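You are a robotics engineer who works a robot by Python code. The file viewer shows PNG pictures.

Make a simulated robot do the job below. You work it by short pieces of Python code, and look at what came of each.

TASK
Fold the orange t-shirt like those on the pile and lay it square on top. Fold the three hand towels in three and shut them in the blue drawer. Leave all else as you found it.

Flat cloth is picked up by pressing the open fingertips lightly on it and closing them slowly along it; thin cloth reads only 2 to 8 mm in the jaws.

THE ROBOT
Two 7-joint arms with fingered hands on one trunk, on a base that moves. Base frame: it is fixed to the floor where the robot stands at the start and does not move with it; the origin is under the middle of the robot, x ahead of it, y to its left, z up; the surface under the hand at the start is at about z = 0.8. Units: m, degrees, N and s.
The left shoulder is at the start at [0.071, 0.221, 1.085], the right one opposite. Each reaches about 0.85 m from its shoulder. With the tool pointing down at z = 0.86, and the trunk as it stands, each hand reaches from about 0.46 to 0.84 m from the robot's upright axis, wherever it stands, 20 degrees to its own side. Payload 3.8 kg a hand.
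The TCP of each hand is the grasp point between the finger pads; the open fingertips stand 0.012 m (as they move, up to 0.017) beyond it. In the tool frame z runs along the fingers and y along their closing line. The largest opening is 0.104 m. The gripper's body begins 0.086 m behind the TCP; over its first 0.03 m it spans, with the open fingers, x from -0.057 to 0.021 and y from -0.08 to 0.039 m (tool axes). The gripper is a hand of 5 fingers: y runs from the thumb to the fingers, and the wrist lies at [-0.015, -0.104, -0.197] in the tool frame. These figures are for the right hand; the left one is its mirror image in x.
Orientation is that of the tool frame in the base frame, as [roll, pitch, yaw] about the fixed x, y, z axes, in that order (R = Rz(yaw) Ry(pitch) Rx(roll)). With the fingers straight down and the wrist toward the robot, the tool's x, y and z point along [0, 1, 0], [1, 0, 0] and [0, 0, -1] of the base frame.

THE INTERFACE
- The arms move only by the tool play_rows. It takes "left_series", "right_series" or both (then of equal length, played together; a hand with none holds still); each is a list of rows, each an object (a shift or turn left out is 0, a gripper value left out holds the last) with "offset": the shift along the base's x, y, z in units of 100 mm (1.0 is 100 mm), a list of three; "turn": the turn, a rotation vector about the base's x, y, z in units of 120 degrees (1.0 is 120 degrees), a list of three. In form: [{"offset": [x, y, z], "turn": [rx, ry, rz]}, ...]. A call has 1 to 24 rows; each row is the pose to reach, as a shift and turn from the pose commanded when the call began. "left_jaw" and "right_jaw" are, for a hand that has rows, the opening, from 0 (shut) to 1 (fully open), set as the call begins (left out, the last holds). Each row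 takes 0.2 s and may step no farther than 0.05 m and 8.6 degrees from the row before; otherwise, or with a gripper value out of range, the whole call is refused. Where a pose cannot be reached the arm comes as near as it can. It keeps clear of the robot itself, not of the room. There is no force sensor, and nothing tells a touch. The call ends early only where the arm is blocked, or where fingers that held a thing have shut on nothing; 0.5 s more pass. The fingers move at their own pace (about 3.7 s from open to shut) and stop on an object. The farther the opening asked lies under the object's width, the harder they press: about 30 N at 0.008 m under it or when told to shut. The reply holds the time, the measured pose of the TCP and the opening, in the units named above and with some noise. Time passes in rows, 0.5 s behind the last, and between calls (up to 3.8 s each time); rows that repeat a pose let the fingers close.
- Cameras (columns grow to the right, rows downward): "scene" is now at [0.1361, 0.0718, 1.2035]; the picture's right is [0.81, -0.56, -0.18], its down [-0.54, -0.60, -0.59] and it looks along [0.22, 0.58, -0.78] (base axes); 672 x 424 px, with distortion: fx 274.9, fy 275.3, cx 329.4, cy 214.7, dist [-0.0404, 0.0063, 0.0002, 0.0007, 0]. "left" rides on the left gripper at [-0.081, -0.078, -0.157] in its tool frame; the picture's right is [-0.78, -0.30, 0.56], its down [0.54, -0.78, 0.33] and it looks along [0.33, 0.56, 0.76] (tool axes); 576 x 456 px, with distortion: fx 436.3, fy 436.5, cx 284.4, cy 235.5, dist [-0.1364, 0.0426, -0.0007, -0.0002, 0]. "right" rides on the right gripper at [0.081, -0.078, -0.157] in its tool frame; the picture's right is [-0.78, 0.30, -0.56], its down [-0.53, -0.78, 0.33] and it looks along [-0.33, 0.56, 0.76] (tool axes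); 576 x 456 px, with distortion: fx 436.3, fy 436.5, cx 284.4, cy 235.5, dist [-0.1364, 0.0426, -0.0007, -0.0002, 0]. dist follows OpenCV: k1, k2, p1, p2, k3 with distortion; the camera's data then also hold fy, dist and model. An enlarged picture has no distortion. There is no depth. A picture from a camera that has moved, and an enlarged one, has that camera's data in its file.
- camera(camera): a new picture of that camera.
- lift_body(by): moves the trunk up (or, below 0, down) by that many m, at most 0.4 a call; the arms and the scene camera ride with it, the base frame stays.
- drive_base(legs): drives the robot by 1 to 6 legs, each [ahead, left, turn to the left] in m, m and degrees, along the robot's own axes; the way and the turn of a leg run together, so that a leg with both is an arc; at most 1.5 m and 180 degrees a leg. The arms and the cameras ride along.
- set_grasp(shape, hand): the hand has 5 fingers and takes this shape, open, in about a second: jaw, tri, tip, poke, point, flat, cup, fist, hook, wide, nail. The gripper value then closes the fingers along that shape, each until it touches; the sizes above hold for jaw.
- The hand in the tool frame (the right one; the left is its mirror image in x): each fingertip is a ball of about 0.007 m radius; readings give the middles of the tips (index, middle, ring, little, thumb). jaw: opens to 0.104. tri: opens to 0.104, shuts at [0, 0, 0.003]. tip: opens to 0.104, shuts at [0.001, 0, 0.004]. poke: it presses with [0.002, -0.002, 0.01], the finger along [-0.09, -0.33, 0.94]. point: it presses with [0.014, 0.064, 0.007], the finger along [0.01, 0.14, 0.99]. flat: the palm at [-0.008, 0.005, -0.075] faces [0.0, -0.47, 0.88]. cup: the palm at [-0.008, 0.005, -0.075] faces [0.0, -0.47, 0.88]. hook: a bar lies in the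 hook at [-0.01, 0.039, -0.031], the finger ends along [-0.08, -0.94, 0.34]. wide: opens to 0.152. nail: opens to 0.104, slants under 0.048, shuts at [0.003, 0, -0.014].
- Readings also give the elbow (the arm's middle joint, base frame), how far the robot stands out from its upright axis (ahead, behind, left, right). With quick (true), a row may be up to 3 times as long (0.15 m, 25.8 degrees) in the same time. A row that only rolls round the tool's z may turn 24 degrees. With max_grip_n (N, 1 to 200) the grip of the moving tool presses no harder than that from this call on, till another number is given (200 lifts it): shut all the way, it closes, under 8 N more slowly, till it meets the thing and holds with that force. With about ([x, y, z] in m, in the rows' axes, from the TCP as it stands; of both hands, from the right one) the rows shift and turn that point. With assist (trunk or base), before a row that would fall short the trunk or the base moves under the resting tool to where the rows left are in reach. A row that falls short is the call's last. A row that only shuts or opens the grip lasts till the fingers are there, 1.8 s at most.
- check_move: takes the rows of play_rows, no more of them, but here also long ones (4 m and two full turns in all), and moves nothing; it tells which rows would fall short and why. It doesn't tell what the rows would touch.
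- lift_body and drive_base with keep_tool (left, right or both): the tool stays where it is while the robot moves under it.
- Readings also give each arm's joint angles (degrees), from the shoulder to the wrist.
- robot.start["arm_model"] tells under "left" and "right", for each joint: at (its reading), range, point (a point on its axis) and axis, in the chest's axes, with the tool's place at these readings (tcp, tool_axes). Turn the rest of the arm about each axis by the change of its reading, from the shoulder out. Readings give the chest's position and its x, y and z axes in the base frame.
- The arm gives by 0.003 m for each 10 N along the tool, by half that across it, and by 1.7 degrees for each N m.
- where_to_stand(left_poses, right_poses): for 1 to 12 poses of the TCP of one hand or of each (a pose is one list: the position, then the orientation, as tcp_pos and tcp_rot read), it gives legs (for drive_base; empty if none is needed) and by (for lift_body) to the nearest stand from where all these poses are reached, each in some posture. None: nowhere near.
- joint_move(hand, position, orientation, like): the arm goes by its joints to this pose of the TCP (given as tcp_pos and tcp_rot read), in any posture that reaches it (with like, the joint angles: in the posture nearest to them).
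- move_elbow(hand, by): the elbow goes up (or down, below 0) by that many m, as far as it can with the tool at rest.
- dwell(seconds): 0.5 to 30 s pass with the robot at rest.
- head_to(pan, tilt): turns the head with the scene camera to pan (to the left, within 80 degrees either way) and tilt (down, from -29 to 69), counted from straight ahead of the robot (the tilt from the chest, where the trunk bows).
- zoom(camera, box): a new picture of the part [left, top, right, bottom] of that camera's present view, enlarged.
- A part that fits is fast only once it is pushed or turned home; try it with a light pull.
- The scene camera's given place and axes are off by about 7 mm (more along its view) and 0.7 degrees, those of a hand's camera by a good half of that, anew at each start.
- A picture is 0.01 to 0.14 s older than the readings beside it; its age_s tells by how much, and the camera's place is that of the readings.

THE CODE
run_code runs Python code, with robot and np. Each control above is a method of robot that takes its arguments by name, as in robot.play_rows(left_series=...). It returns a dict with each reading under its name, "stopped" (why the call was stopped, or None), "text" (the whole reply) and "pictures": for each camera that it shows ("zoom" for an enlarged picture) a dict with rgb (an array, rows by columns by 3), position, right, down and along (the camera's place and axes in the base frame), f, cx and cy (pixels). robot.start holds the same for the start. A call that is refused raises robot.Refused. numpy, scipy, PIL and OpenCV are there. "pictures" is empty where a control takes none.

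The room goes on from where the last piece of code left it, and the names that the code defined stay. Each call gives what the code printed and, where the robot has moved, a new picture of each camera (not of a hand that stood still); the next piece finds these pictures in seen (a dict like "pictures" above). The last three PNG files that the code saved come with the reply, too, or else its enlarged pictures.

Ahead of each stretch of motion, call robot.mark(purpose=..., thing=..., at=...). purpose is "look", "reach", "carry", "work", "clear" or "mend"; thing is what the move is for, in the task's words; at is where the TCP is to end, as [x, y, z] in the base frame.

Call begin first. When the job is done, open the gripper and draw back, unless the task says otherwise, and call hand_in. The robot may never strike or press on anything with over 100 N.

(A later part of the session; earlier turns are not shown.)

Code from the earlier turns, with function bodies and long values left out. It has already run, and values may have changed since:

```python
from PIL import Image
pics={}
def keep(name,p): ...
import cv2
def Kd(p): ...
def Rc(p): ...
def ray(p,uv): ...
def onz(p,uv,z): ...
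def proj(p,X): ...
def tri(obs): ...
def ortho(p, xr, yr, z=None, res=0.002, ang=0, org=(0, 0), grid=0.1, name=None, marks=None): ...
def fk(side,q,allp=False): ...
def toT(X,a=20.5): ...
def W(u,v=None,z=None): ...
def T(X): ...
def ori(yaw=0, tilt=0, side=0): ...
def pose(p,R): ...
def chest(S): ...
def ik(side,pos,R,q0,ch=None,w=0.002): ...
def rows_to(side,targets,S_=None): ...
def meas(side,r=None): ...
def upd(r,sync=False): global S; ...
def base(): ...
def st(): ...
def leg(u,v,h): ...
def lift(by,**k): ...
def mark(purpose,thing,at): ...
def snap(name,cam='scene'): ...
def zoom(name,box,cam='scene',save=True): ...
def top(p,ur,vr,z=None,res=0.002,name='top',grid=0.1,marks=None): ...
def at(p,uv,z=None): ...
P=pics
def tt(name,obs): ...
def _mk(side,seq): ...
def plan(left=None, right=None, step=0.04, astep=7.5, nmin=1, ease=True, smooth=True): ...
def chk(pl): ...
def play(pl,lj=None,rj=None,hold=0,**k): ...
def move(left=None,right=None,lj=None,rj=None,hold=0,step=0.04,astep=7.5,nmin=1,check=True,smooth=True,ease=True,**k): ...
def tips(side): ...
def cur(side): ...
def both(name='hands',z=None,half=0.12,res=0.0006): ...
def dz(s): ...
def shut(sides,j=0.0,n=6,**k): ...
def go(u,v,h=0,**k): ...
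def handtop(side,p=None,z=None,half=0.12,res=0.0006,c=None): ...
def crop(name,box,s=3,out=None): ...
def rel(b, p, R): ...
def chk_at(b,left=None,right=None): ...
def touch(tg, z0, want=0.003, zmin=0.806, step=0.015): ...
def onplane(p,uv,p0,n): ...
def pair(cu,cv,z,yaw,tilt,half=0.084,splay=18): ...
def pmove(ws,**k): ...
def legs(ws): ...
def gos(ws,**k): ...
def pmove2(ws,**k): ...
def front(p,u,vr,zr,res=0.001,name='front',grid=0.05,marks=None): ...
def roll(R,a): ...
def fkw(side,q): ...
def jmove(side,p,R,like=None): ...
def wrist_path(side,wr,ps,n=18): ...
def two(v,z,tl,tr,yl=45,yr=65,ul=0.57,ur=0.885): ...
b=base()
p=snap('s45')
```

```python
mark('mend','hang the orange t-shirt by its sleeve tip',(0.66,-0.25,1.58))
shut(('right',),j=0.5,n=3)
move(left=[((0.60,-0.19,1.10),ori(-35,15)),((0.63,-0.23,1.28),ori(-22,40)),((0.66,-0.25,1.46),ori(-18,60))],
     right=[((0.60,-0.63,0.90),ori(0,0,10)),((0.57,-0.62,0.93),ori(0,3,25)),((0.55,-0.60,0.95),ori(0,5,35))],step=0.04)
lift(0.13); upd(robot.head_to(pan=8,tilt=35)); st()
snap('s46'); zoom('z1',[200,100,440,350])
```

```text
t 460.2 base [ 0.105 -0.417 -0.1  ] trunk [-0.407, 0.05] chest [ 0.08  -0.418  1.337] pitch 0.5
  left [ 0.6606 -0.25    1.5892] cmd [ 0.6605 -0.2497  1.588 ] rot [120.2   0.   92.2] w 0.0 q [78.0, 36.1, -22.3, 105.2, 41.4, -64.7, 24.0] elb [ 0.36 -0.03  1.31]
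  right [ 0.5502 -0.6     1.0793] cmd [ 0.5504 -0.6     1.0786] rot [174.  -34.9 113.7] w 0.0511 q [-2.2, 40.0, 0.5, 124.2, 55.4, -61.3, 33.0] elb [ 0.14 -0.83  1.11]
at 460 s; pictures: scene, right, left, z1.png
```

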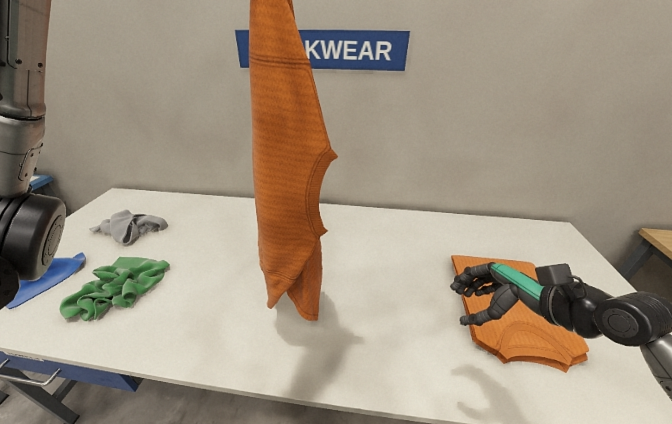

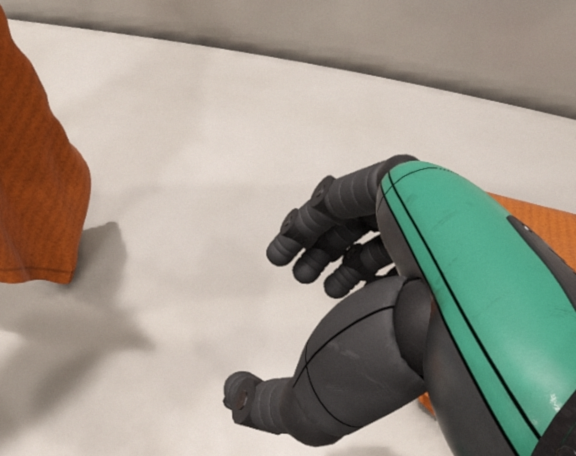

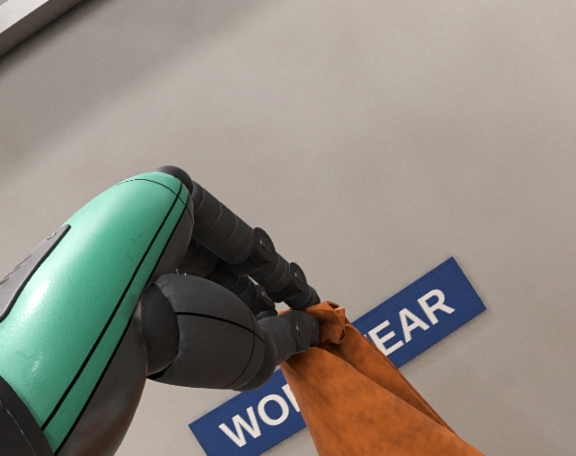

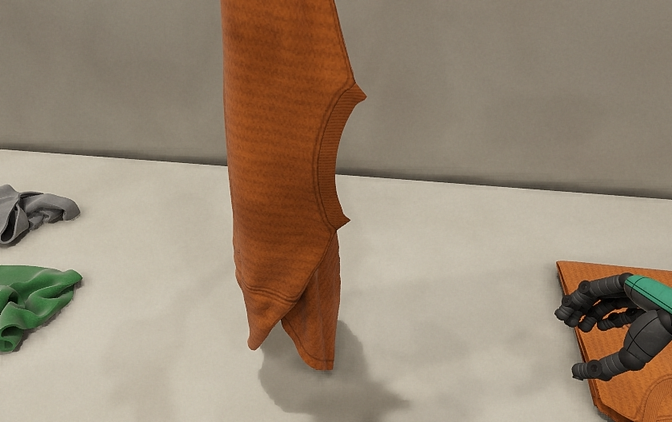

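```python
import inspect
st()
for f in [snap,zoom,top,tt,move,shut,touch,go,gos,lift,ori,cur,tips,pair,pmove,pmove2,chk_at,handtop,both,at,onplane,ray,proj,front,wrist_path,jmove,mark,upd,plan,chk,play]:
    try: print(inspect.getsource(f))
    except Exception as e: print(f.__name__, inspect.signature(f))
```

```text
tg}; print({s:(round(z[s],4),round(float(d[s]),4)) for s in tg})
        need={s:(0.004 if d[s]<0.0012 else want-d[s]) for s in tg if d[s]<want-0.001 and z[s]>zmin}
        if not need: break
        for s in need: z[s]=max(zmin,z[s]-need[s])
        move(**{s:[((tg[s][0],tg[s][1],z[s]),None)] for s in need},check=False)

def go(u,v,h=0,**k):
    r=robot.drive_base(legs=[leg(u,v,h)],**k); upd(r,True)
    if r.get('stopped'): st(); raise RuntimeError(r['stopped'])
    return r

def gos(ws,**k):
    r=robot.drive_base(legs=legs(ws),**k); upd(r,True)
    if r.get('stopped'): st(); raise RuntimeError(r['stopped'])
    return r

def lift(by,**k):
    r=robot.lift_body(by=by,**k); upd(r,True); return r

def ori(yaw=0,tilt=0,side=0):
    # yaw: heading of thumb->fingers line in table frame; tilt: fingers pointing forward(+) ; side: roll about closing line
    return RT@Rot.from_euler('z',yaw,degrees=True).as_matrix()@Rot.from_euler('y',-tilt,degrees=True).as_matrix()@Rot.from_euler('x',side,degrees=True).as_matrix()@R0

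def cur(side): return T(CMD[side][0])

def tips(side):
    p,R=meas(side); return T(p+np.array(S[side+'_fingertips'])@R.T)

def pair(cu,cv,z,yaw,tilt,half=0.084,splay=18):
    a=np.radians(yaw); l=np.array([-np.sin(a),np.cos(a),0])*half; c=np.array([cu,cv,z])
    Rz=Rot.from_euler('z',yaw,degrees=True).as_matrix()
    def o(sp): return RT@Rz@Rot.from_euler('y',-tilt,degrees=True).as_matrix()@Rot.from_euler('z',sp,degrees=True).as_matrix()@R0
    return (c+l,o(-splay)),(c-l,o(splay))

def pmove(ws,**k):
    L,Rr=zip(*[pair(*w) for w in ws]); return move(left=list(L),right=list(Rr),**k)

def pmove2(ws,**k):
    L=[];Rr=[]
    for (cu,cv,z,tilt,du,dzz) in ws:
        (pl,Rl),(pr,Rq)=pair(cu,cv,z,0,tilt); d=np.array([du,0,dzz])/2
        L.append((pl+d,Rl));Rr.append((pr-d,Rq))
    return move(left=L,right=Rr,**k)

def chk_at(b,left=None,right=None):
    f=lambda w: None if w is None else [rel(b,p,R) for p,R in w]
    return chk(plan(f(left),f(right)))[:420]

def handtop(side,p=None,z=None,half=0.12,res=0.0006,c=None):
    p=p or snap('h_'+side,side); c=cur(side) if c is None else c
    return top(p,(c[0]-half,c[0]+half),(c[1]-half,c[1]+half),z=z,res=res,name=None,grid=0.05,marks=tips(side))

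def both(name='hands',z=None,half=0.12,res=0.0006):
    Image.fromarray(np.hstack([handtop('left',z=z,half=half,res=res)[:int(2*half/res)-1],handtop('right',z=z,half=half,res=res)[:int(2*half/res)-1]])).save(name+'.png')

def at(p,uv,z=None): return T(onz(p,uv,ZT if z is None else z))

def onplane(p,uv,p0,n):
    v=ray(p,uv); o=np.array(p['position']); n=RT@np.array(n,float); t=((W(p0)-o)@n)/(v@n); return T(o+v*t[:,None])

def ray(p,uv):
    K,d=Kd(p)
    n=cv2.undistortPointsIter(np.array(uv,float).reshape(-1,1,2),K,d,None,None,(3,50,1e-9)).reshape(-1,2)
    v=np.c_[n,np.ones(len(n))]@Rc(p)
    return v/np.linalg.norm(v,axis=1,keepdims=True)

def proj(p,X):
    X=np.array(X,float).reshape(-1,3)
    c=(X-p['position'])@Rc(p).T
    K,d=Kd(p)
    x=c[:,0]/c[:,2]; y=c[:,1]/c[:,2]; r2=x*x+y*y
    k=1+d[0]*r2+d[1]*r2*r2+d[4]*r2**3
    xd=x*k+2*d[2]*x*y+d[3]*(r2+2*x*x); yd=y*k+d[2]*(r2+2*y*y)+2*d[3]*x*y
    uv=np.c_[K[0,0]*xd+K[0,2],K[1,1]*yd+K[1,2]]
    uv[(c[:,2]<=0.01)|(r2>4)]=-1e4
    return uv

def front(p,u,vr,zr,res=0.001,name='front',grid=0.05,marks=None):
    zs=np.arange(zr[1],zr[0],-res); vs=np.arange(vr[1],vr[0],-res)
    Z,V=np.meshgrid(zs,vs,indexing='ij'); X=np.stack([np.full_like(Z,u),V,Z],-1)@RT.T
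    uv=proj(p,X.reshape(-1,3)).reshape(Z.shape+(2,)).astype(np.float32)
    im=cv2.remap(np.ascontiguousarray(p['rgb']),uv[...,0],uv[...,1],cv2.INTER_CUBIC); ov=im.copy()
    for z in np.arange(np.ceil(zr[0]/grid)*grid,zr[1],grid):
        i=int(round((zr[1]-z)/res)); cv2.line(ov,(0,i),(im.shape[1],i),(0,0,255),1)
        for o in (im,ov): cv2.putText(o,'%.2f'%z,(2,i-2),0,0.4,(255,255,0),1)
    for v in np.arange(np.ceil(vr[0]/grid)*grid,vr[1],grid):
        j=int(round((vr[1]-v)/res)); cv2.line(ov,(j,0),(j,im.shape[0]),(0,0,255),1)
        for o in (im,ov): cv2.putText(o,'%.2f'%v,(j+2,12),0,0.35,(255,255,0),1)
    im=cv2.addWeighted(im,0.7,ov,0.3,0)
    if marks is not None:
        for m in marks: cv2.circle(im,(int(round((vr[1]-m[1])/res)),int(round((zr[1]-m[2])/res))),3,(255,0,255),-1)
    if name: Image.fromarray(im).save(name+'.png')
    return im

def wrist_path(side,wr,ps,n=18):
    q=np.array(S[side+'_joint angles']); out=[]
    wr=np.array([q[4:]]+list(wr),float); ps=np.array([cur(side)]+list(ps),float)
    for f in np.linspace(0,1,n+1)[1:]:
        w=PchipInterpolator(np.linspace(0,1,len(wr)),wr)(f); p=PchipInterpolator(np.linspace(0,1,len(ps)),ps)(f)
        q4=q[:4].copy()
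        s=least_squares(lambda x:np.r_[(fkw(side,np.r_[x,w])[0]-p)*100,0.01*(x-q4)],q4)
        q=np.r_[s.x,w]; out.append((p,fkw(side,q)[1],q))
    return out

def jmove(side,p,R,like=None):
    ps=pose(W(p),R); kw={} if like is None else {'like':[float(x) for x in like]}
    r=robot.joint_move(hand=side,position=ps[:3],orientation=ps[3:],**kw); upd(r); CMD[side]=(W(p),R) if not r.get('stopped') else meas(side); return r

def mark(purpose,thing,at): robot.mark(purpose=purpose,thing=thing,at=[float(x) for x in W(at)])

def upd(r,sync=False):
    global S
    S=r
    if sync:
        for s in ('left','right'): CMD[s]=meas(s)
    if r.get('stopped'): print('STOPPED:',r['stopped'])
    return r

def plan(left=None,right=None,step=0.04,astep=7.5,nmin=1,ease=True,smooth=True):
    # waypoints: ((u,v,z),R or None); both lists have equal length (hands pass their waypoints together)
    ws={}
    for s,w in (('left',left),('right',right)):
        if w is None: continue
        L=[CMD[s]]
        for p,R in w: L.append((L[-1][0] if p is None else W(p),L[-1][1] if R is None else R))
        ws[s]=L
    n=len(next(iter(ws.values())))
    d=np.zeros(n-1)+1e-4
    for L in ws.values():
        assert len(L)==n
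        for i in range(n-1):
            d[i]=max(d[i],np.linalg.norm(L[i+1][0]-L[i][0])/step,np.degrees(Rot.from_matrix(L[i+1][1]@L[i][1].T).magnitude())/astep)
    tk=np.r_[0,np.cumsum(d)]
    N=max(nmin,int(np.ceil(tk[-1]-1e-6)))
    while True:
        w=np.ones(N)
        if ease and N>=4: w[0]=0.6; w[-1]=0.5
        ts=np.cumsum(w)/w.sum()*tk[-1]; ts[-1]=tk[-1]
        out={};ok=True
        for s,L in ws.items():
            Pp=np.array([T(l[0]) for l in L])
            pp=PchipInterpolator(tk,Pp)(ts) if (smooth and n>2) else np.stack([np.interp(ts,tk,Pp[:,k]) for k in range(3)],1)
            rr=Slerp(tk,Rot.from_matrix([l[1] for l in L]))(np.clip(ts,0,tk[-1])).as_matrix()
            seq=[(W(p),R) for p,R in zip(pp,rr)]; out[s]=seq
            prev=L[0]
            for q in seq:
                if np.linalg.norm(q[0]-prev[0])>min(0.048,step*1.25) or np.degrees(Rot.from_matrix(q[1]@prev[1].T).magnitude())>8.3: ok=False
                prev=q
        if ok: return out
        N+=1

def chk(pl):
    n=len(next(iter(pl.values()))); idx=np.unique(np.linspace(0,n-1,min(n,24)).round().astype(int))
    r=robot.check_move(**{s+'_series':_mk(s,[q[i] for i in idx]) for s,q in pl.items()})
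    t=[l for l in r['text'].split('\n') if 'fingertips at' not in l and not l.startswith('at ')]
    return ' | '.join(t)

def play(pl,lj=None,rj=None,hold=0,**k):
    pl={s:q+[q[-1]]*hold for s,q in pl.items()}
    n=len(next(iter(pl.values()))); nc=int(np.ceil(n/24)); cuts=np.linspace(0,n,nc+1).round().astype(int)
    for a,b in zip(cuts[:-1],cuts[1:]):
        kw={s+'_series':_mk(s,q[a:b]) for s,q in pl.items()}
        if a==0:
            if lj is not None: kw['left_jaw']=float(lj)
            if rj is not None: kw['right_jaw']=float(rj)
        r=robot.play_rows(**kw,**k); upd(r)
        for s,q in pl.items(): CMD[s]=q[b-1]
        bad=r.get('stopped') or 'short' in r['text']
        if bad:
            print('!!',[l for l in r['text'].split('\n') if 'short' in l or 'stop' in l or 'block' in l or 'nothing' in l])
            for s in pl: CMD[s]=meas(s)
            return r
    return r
at 460 s; pictures: none, as the robot has not moved
```

```python
st()
ps=snap('s','scene'); pr=snap('r','right'); pl_=snap('l','left')
```

```text
t 460.2 base [ 0.105 -0.417 -0.1  ] trunk [-0.407, 0.05] chest [ 0.08  -0.418  1.337] pitch 0.5
  left [ 0.6606 -0.25    1.5892] cmd [ 0.6605 -0.2497  1.588 ] rot [120.2   0.   92.2] w 0.0 q [78.0, 36.1, -22.3, 105.2, 41.4, -64.7, 24.0] elb [ 0.36 -0.03  1.31]
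  right [ 0.5502 -0.6     1.0793] cmd [ 0.5504 -0.6     1.0786] rot [174.  -34.9 113.7] w 0.0511 q [-2.2, 40.0, 0.5, 124.2, 55.4, -61.3, 33.0] elb [ 0.14 -0.83  1.11]
at 460 s; pictures: none, as the robot has not moved
```

```python
Image.fromarray(cv2.resize(ps['rgb'],None,fx=2,fy=2,interpolation=cv2.INTER_CUBIC)).save('s.png')
Image.fromarray(cv2.resize(pr['rgb'],None,fx=1.5,fy=1.5,interpolation=cv2.INTER_CUBIC)).save('r.png')
Image.fromarray(cv2.resize(pl_['rgb'],None,fx=1.5,fy=1.5,interpolation=cv2.INTER_CUBIC)).save('l.png')
for p in (ps,pr,pl_): print(T(p['position']).round(3), T(p['along']).round(2), T(p['right']).round(2))
```

```text
[ 0.205 -0.404  1.483] [ 0.81  0.11 -0.58] [ 0.14 -0.99 -0.  ]
[ 0.458 -0.624  1.248] [ 0.62  0.16 -0.77] [ 0.29 -0.96  0.03]
[ 0.469 -0.272  1.601] [1.   0.03 0.1 ] [ 0.07 -0.84 -0.54]
at 460 s; pictures: s.png, r.png, l.png
```

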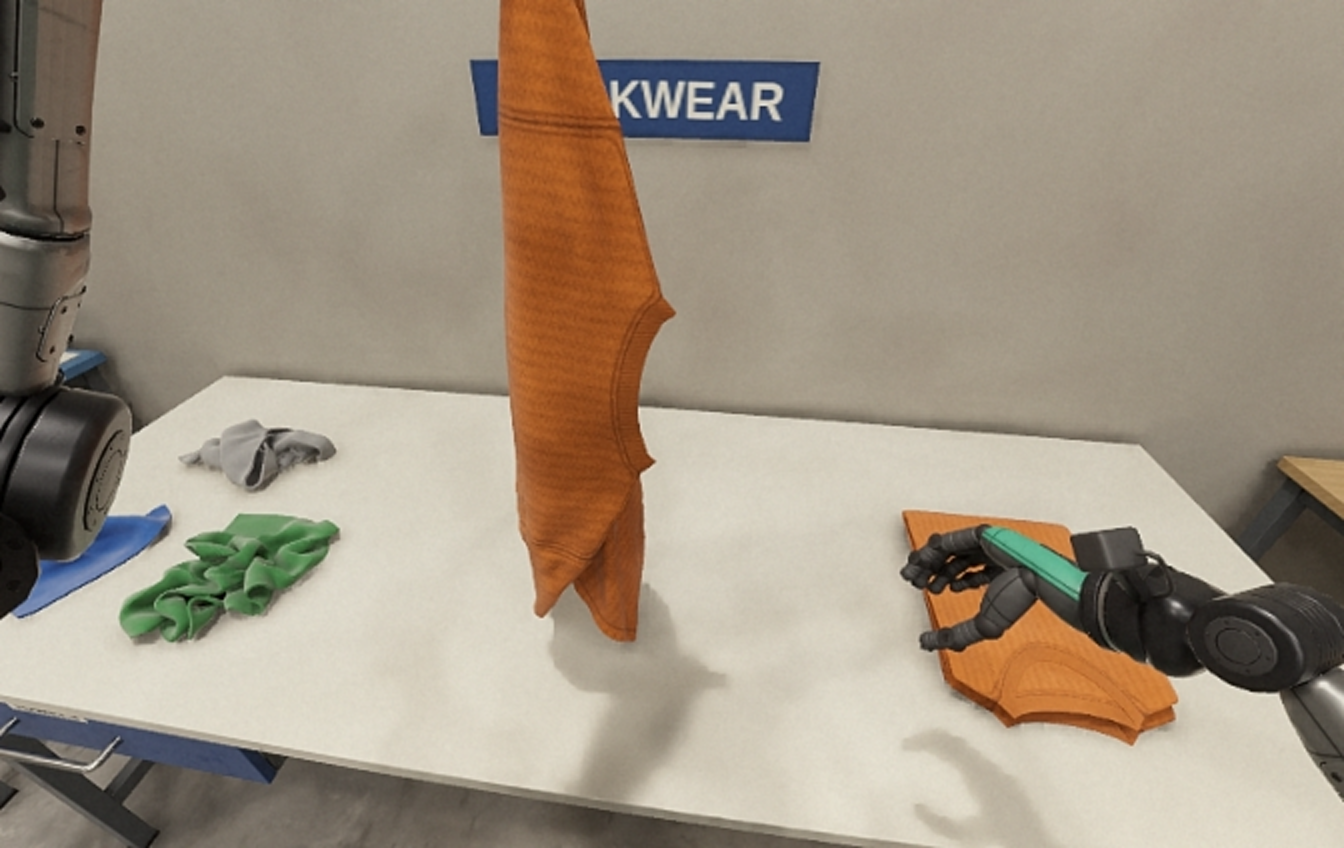

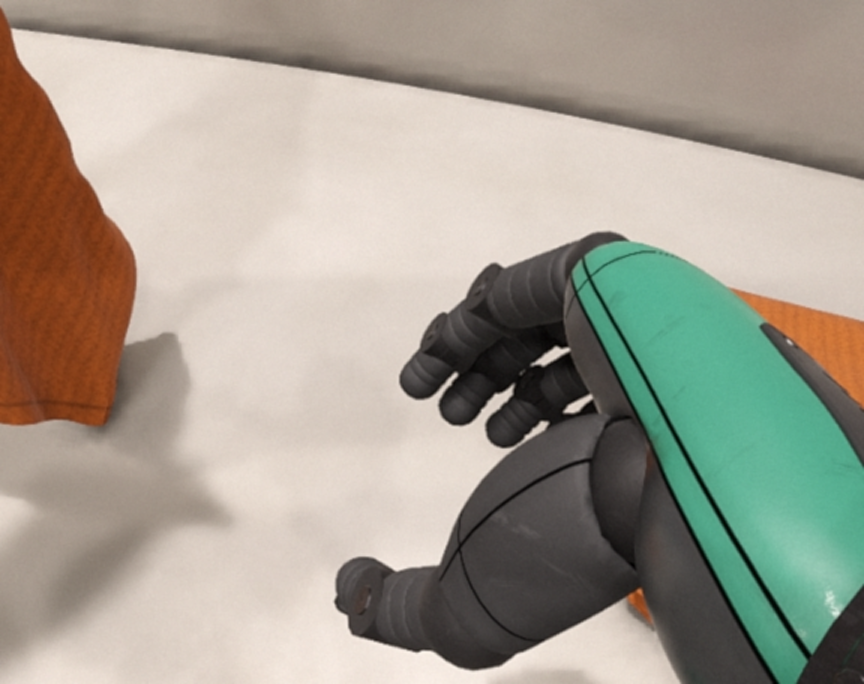

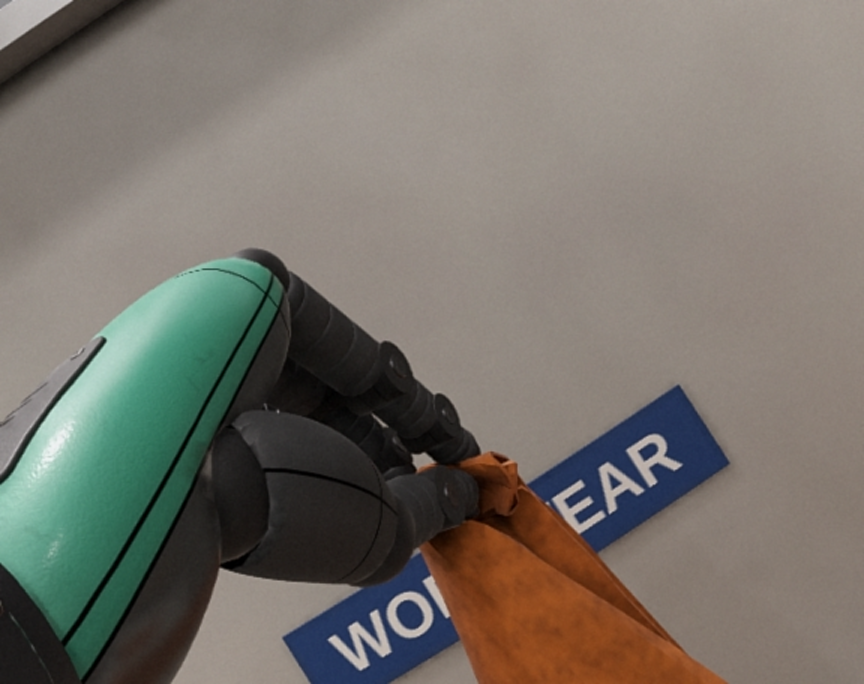

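```python
print(robot.start['arm_model']['left'] if False else '')
for s in ('left','right'):
    am=robot.start['arm_model'][s]
    try: print(s,[j['range'] for j in am['joints']])
    except Exception as e: print(str(am)[:900])
for p,y,t in [((0.66,-0.25,1.589),-60,60),((0.66,-0.25,1.589),-80,60),((0.64,-0.30,1.589),-90,60),((0.62,-0.33,1.589),-100,65)]:
    print(p,y,t,chk(plan(left=[(p,ori(y,t))]))[:400])
z=zoom('z',(230,130,390,340))
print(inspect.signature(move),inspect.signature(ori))
```

```text
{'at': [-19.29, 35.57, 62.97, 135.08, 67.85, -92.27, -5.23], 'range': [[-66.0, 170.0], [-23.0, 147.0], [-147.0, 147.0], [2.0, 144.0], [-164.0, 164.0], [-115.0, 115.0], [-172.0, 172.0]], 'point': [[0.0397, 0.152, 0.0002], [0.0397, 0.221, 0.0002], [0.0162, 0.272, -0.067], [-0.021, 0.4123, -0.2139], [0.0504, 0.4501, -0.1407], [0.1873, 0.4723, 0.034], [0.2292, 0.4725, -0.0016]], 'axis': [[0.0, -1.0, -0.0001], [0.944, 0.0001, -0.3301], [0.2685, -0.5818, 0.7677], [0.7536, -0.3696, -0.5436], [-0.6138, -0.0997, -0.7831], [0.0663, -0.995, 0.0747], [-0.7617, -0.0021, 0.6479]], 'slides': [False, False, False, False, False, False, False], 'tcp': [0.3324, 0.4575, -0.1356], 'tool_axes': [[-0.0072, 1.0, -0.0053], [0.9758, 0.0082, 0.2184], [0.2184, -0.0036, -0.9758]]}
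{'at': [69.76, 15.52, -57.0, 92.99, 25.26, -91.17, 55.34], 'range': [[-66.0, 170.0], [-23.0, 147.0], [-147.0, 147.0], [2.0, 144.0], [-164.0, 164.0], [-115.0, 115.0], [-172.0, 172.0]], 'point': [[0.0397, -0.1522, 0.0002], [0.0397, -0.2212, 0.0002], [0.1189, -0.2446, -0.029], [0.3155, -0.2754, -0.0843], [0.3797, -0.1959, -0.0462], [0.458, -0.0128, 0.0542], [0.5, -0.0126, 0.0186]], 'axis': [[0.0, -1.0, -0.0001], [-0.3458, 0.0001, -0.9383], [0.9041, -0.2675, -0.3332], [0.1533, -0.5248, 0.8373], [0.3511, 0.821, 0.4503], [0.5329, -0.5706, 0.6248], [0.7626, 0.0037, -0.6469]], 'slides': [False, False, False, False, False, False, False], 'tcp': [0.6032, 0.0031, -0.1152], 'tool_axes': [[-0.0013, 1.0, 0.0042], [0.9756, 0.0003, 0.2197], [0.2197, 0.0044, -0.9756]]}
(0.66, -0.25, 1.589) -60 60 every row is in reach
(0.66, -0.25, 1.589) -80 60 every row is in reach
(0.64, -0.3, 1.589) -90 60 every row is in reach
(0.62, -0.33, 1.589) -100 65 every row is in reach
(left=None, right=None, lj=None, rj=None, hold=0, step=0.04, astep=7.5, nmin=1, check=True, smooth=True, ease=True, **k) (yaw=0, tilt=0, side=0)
at 460 s; pictures: scene, z.png
```

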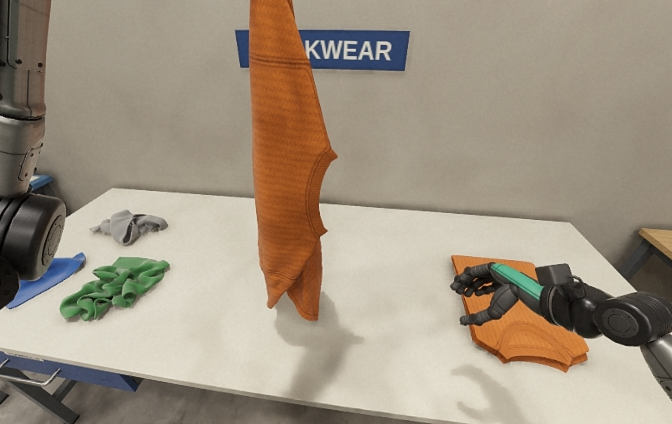

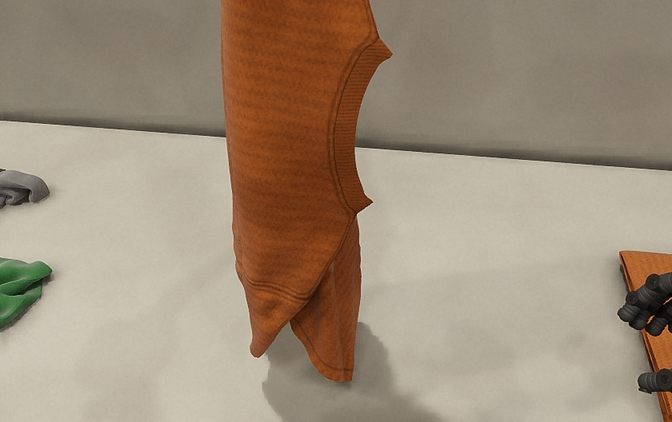

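```python
mark('mend','orange t-shirt',(0.66,-0.27,1.589))
move(left=[((0.66,-0.27,1.589),ori(-88,60))],astep=6,hold=3)
st()
ps=snap('s','scene'); pr=snap('r','right')
z=zoom('z',(200,60,440,380))
```

```text
t 463.5 base [ 0.105 -0.417 -0.1  ] trunk [-0.407, 0.05] chest [ 0.08  -0.418  1.337] pitch 0.5
  left [ 0.6591 -0.2711  1.5897] cmd [ 0.66  -0.27   1.589] rot [120.1   0.   22.6] w 0.0 q [108.1, 15.3, -10.3, 14.9, 108.4, -96.6, -56.7] elb [ 0.38 -0.12  1.45]
  right [ 0.5502 -0.6001  1.0795] cmd [ 0.5504 -0.6     1.0786] rot [174.  -34.9 113.7] w 0.0511 q [-2.2, 40.0, 0.5, 124.2, 55.4, -61.4, 33.1] elb [ 0.14 -0.83  1.11]
at 465 s; pictures: scene, left, z.png
```

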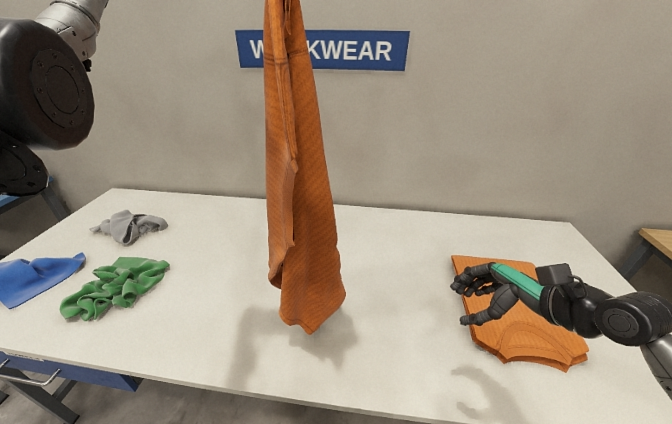

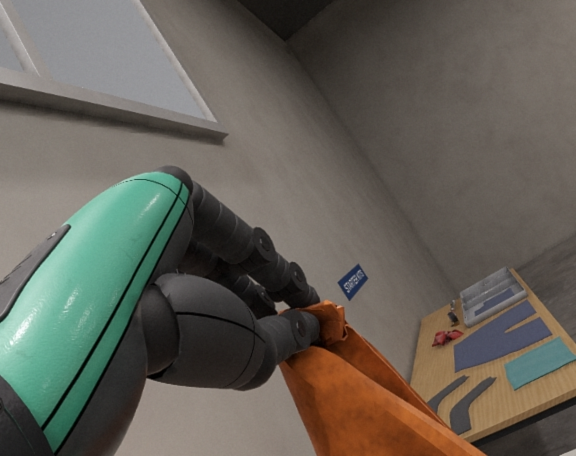

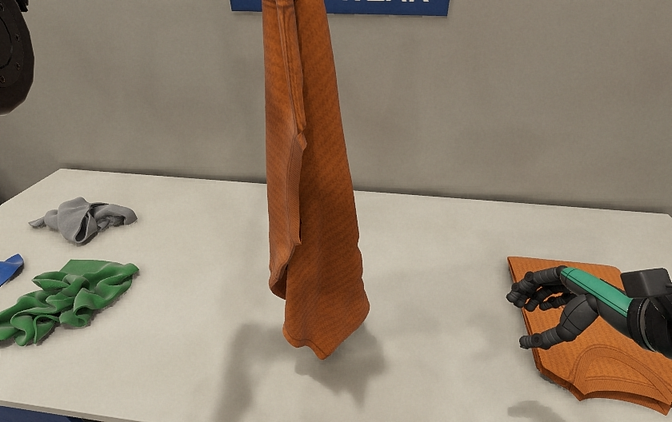

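```python
z1=zoom('z1',(265,215,375,345))
z2=zoom('z2',(240,0,380,150))
Image.fromarray(cv2.resize(pr['rgb'],None,fx=1.5,fy=1.5,interpolation=cv2.INTER_CUBIC)).save('r.png')
```

```text
at 465 s; pictures: z1.png, z2.png, r.png
```

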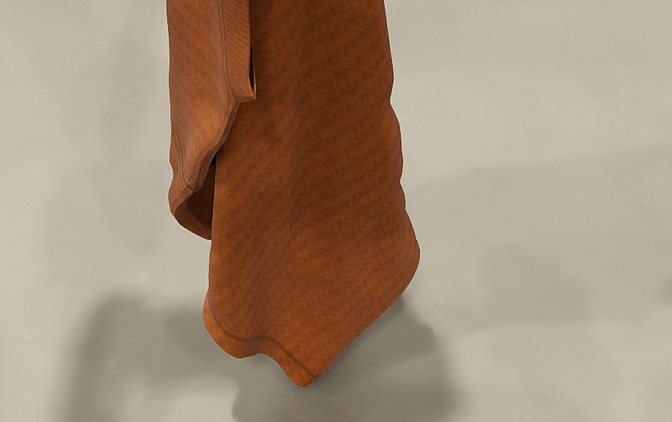

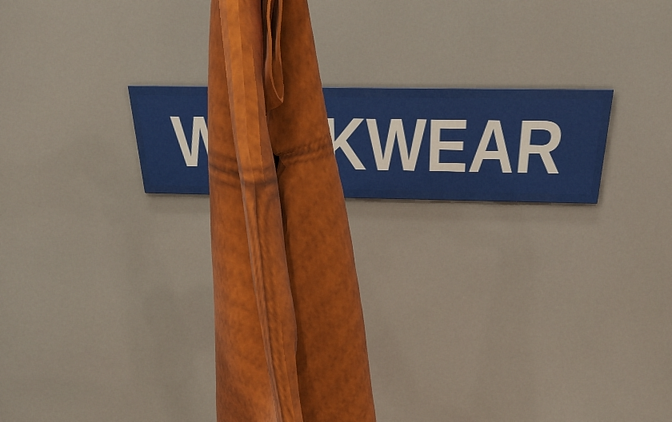

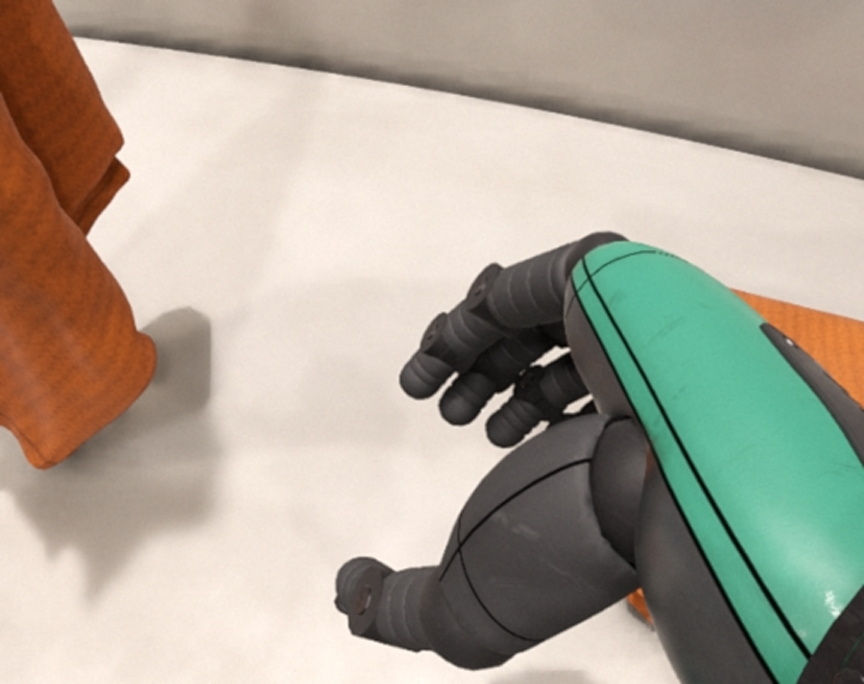

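```python
for uv in [(82,98),(86,117),(30,311),(104,235)]:
    print(uv,[at(pr,uv,z)[0].round(3).tolist() for z in (1.05,1.0,0.95,0.9,0.85)])
X=tt('low corner',[('r',(29,311)),('z1',(305,385))]) if 'P' in globals() and 'z1' in P else None
zr=zoom('zr',(0,0,200,340),'right')
print(P is pics)
```

```text
(82, 98) [0.707, 0.77, 0.833, 0.896, 0.959]
(86, 117) [0.685, 0.742, 0.8, 0.857, 0.914]
(30, 311) [0.526, 0.543, 0.56, 0.578, 0.595]
(104, 235) [0.585, 0.617, 0.649, 0.681, 0.713]
low corner [ 0.5965 -0.2979  0.8247] [0.0067, 0.0067]
True
at 465 s; pictures: zr.png
```

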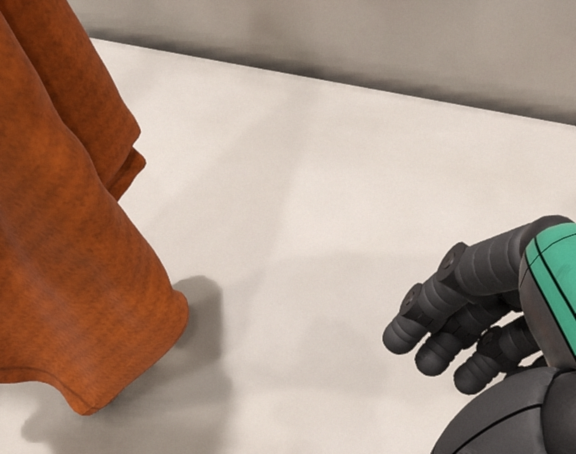

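```python
for uv in [(82,98),(86,117),(104,235)]:
    print(uv,[np.ravel(at(pr,uv,z)).round(3).tolist() for z in (1.05,1.0,0.95,0.9,0.85)])
im=cv2.resize(ps['rgb'][60:380,200:440],None,fx=3,fy=3,interpolation=cv2.INTER_CUBIC)
for uv in [(82,98),(86,117)]:
    for z in (1.05,1.0,0.95,0.9,0.85):
        q=proj(ps,W(np.ravel(at(pr,uv,z))))[0]; q=((q-[200,60])*3).astype(int); cv2.circle(im,tuple(map(int,q)),3,(0,0,255),-1); cv2.putText(im,'%.2f'%z,(int(q[0])+4,int(q[1])),0,0.4,(0,0,255),1)
Image.fromarray(im).save('s.png')
```

```text
(82, 98) [[0.707, -0.379, 1.05], [0.77, -0.317, 1.0], [0.833, -0.256, 0.95], [0.896, -0.194, 0.9], [0.959, -0.132, 0.85]]
(86, 117) [[0.685, -0.399, 1.05], [0.742, -0.342, 1.0], [0.8, -0.285, 0.95], [0.857, -0.228, 0.9], [0.914, -0.171, 0.85]]
(104, 235) [[0.585, -0.48, 1.05], [0.617, -0.443, 1.0], [0.649, -0.407, 0.95], [0.681, -0.371, 0.9], [0.713, -0.334, 0.85]]
at 465 s; pictures: s.png
```

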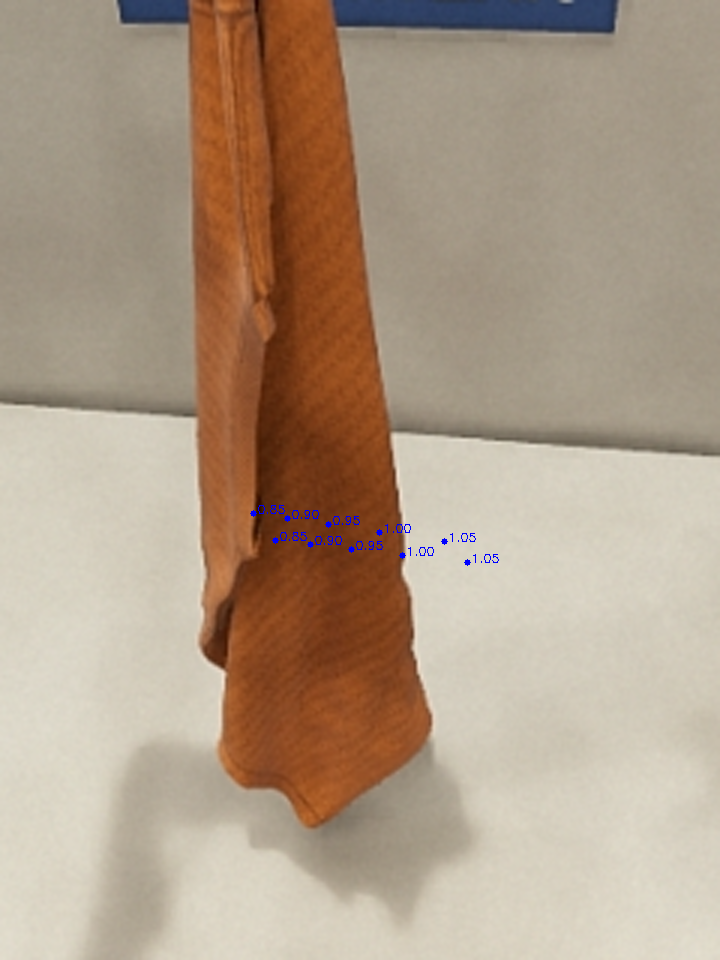

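```python
L=[((0.58,-0.25,1.589),ori(-112,60))]; Rr=[((0.65,-0.53,1.085),ori(18,0,55))]
print(chk(plan(L,Rr)))
mark('reach','orange t-shirt',(0.66,-0.38,1.02))
move(left=L,right=Rr,rj=0.6,step=0.025,astep=5,hold=3)
st()
ps=snap('s','scene'); pr=snap('r','right')
z=zoom('z',(200,60,440,380))
```

```text
left hand would fall short: row 1, 2, 3, 4, 5 (row 1: the arm is stretched; short by 0.011 m and 4.0 degrees; no clear posture reaches the last pose from here; it does with the base 0.1 m ahead and 0.0 to the left; it does with the tool turned by [0.0, -15.0, 26.0] degrees about the base axes; with assist the robot looks for a place from which the rows are in reach)
Traceback (most recent call last):
  File "code125", line 4, in <module>
    move(left=L,right=Rr,rj=0.6,step=0.025,astep=5,hold=3)
    ~~~~^^^^^^^^^^^^^^^^^^^^^^^^^^^^^^^^^^^^^^^^^^^^^^^^^^
  File "code12", line 63, in move
    if 'short' in c: raise RuntimeError(c)
                     ^^^^^^^^^^^^^^^^^^^^^
RuntimeError: left hand would fall short: row 1, 2, 3, 4, 5, 6 (row 1: the arm is stretched; short by 0.008 m and 3.0 degrees; no clear posture reaches the last pose from here; it does with the base 0.1 m ahead and 0.0 to the left; it does with the tool turned by [0.0, -15.0, 26.0] degrees about the base axes; with assist the robot looks for a place from which the rows are in reach)
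at 465 s; pictures: scene
```

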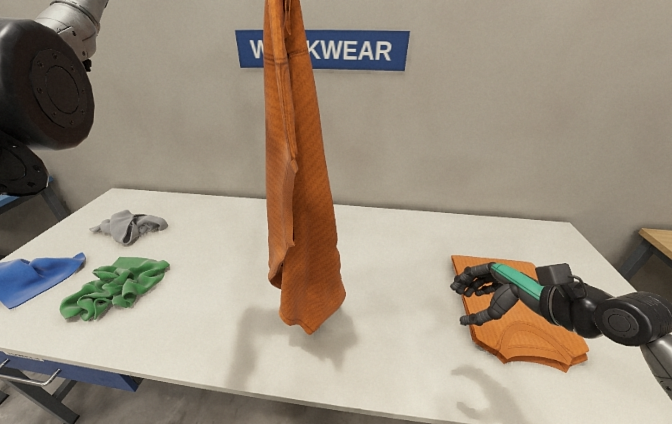

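```python
for L in ([((0.62,-0.28,1.585),ori(-90,60)),((0.56,-0.28,1.58),ori(-110,60))],[((0.57,-0.29,1.585),ori(-100,60))],[((0.60,-0.29,1.585),ori(-92,62)),((0.56,-0.30,1.58),ori(-110,70))]):
    print(chk(plan(L,step=0.025,astep=5))[:300])
print(chk(plan(None,[((0.63,-0.55,1.085),ori(20,0,55)),((0.67,-0.39,1.02),ori(25,0,60))]))[:300])
```

```text
every row is in reach
every row is in reach
every row is in reach
every row is in reach
at 465 s; pictures: scene
```

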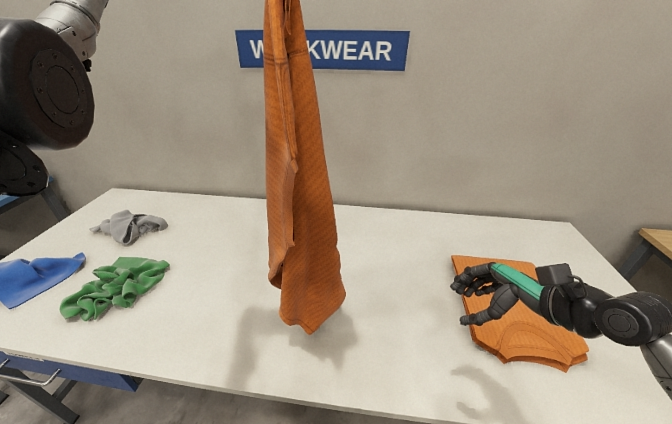

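```python
mark('reach','orange t-shirt',(0.65,-0.40,1.02))
move(left=[((0.62,-0.28,1.587),ori(-92,60)),((0.57,-0.28,1.585),ori(-110,60))],right=[((0.59,-0.58,1.085),ori(8,3,43)),((0.63,-0.56,1.09),ori(18,0,55))],rj=0.6,step=0.025,astep=5,hold=3)
st()
ps=snap('s','scene'); pr=snap('r','right')
z=zoom('z',(200,100,440,420))
```

```text
t 466.9 base [ 0.105 -0.417 -0.1  ] trunk [-0.407, 0.05] chest [ 0.081 -0.418  1.337] pitch 0.5
  left [ 0.5706 -0.2802  1.5863] cmd [ 0.57  -0.28   1.585] rot [119.9  -0.1   0.4] w 0.0 q [97.8, 13.0, -3.4, 33.8, 119.6, -108.4, -42.7] elb [ 0.4  -0.13  1.4 ]
  right [ 0.6303 -0.5596  1.0911] cmd [ 0.63 -0.56  1.09] rot [179.6 -54.9 128.7] w 0.0601 q [27.3, 29.3, -10.6, 84.8, 85.4, -71.8, 7.8] elb [ 0.26 -0.78  1.12]
at 468 s; pictures: scene, right, left, z.png
```

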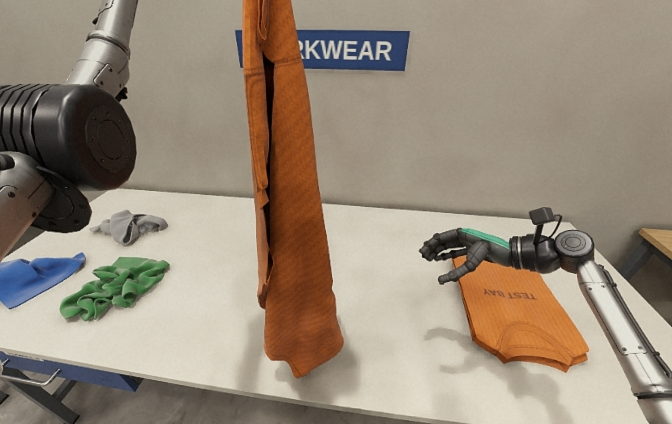

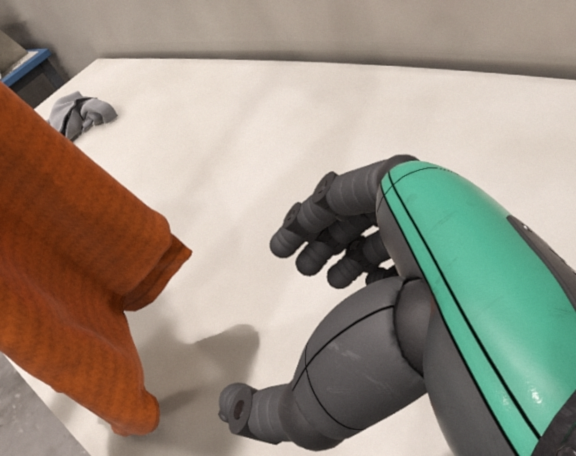

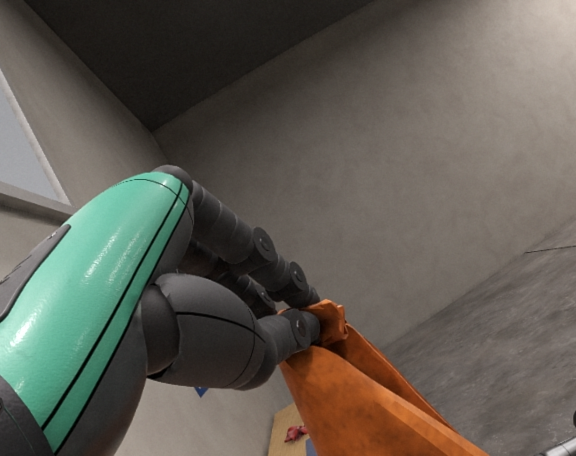

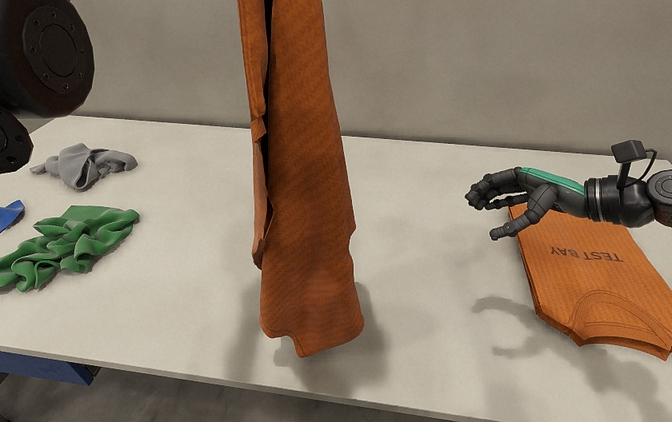

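```python
zr=zoom('zr',(40,170,260,340),'right')
zr2=zoom('zr2',(0,60,300,456),'right')
z1=zoom('z1',(270,220,380,390))
```

```text
at 471 s; pictures: zr.png, zr2.png, z1.png
```

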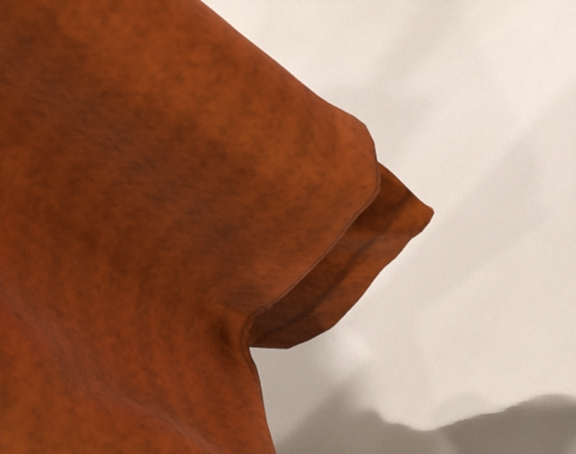

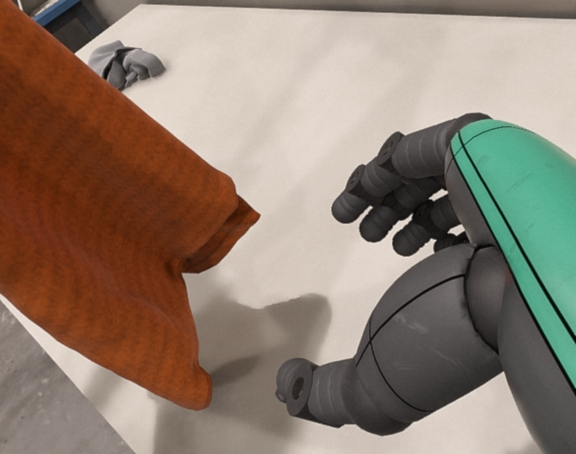

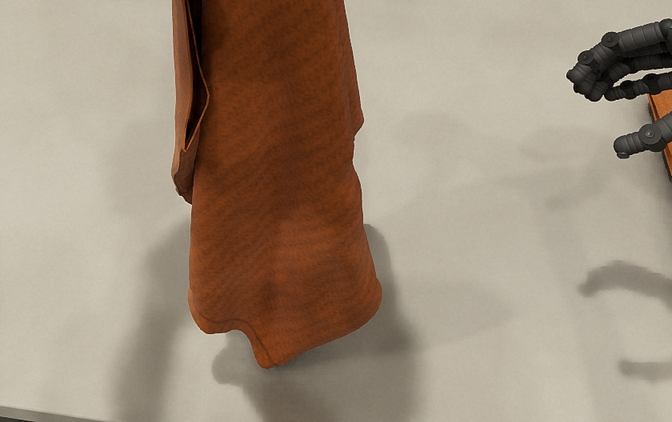

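```python
a=tt('notch',[('zr',(375,175)),('z1',(362,125))])
b=tt('kink',[('zr',(245,325)),('z1',(352,150))])
c=tt('bulge',[('zr2',(210,385)),('z1',(381,290))])
g=cur('left')
for x in (a,b,c): print(np.linalg.norm(x-g).round(3))
for z in (1.05,1.0,0.95,0.9,0.85):
    x=np.ravel(at(zr,(433,212),z)); print(x.round(3),np.linalg.norm(x-g).round(3),proj(z1,W(x)).round())
import os,glob
fs=sorted(glob.glob('*.png'),key=os.path.getmtime); print(fs)
print(list(pics))
```

```text
notch [ 0.681  -0.3504  0.982 ] [0.0098, 0.0098]
kink [ 0.6184 -0.3523  0.9952] [0.0047, 0.0047]
bulge [ 0.5523 -0.3843  0.8973] [0.005, 0.005]
0.617
0.596
0.696
[ 0.659 -0.451  1.05 ] 0.569 [[467.  91.]]
[ 0.679 -0.397  1.   ] 0.606 [[407. 109.]]
[ 0.699 -0.344  0.95 ] 0.651 [[355. 124.]]
[ 0.719 -0.29   0.9  ] 0.701 [[311. 137.]]
[ 0.738 -0.237  0.85 ] 0.755 [[272. 148.]]
['z_pile.png', 'z_shirt.png', 'z_left.png', 'o2.png', 'z_edge.png', 'o1.png', 'z_pile2.png', 'z_sl2.png', 'z_pile3.png', 'legs.png', 'bs.png', 'z3.png', 'cmp.png', 'zz.png', 'front.png', 'zb.png', 'hands.png', 't_before.png', 'ht.png', 'top.png', 'l.png', 'z2.png', 'r.png', 's.png', 'z.png', 'zr.png', 'zr2.png', 'z1.png']
['start_scene', 'start_right', 'start_left', 's1', 'z_pile', 'z_shirt', 'z_left', 'z_edge', 's2', 'r2', 'l2', 'z_pile2', 'z_sl2', 's3', 'r3', 'l3', 'zl', 'zr', 'l4', 'r4', 'z1', 'z2', 's5', 's6', 's7', 's8', 'h_left', 'h_right', 's9', 'z_pile3', 's10', 's11', 'z3', 's12', 's13', 's14', 'sd', 's15', 's16', 's17', 'l18', 'r18', 'r19', 'l19', 's19', 's20', 's21', 's22', 's23', 's24', 's25', 's26', 's27', 's28', 'r28', 'l28', 's29', 'r29', 'r30', 's31', 's32', 'r32', 'za', 'zb', 's33', 'r33', 's34', 'r34', 's35', 's36', 's37', 's38', 's39', 's40', 's41', 's42', 's43', 'l43', 's44', 's45', 's46', 's', 'r', 'l', 'z', 'zr2']
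at 471 s; pictures: none, as the robot has not moved
```

```python
ks=[k for k in pics if k[0]=='s' and k[1:].isdigit()]
ks=['start_scene']+ks
print(len(ks))
def mont(ks,name,nc=4,sc=0.62):
    ims=[]
    for k in ks:
        im=cv2.resize(pics[k]['rgb'],None,fx=sc,fy=sc,interpolation=cv2.INTER_AREA).copy(); cv2.putText(im,k,(5,18),0,0.6,(255,255,0),2); ims.append(im)
    while len(ims)%nc: ims.append(ims[0]*0)
    Image.fromarray(np.vstack([np.hstack(ims[i:i+nc]) for i in range(0,len(ims),nc)])).save(name+'.png')
mont(ks[:16],'m1'); mont(ks[16:32],'m2'); mont(ks[32:],'m3')
```

```text
44
at 471 s; pictures: m1.png, m2.png, m3.png
```

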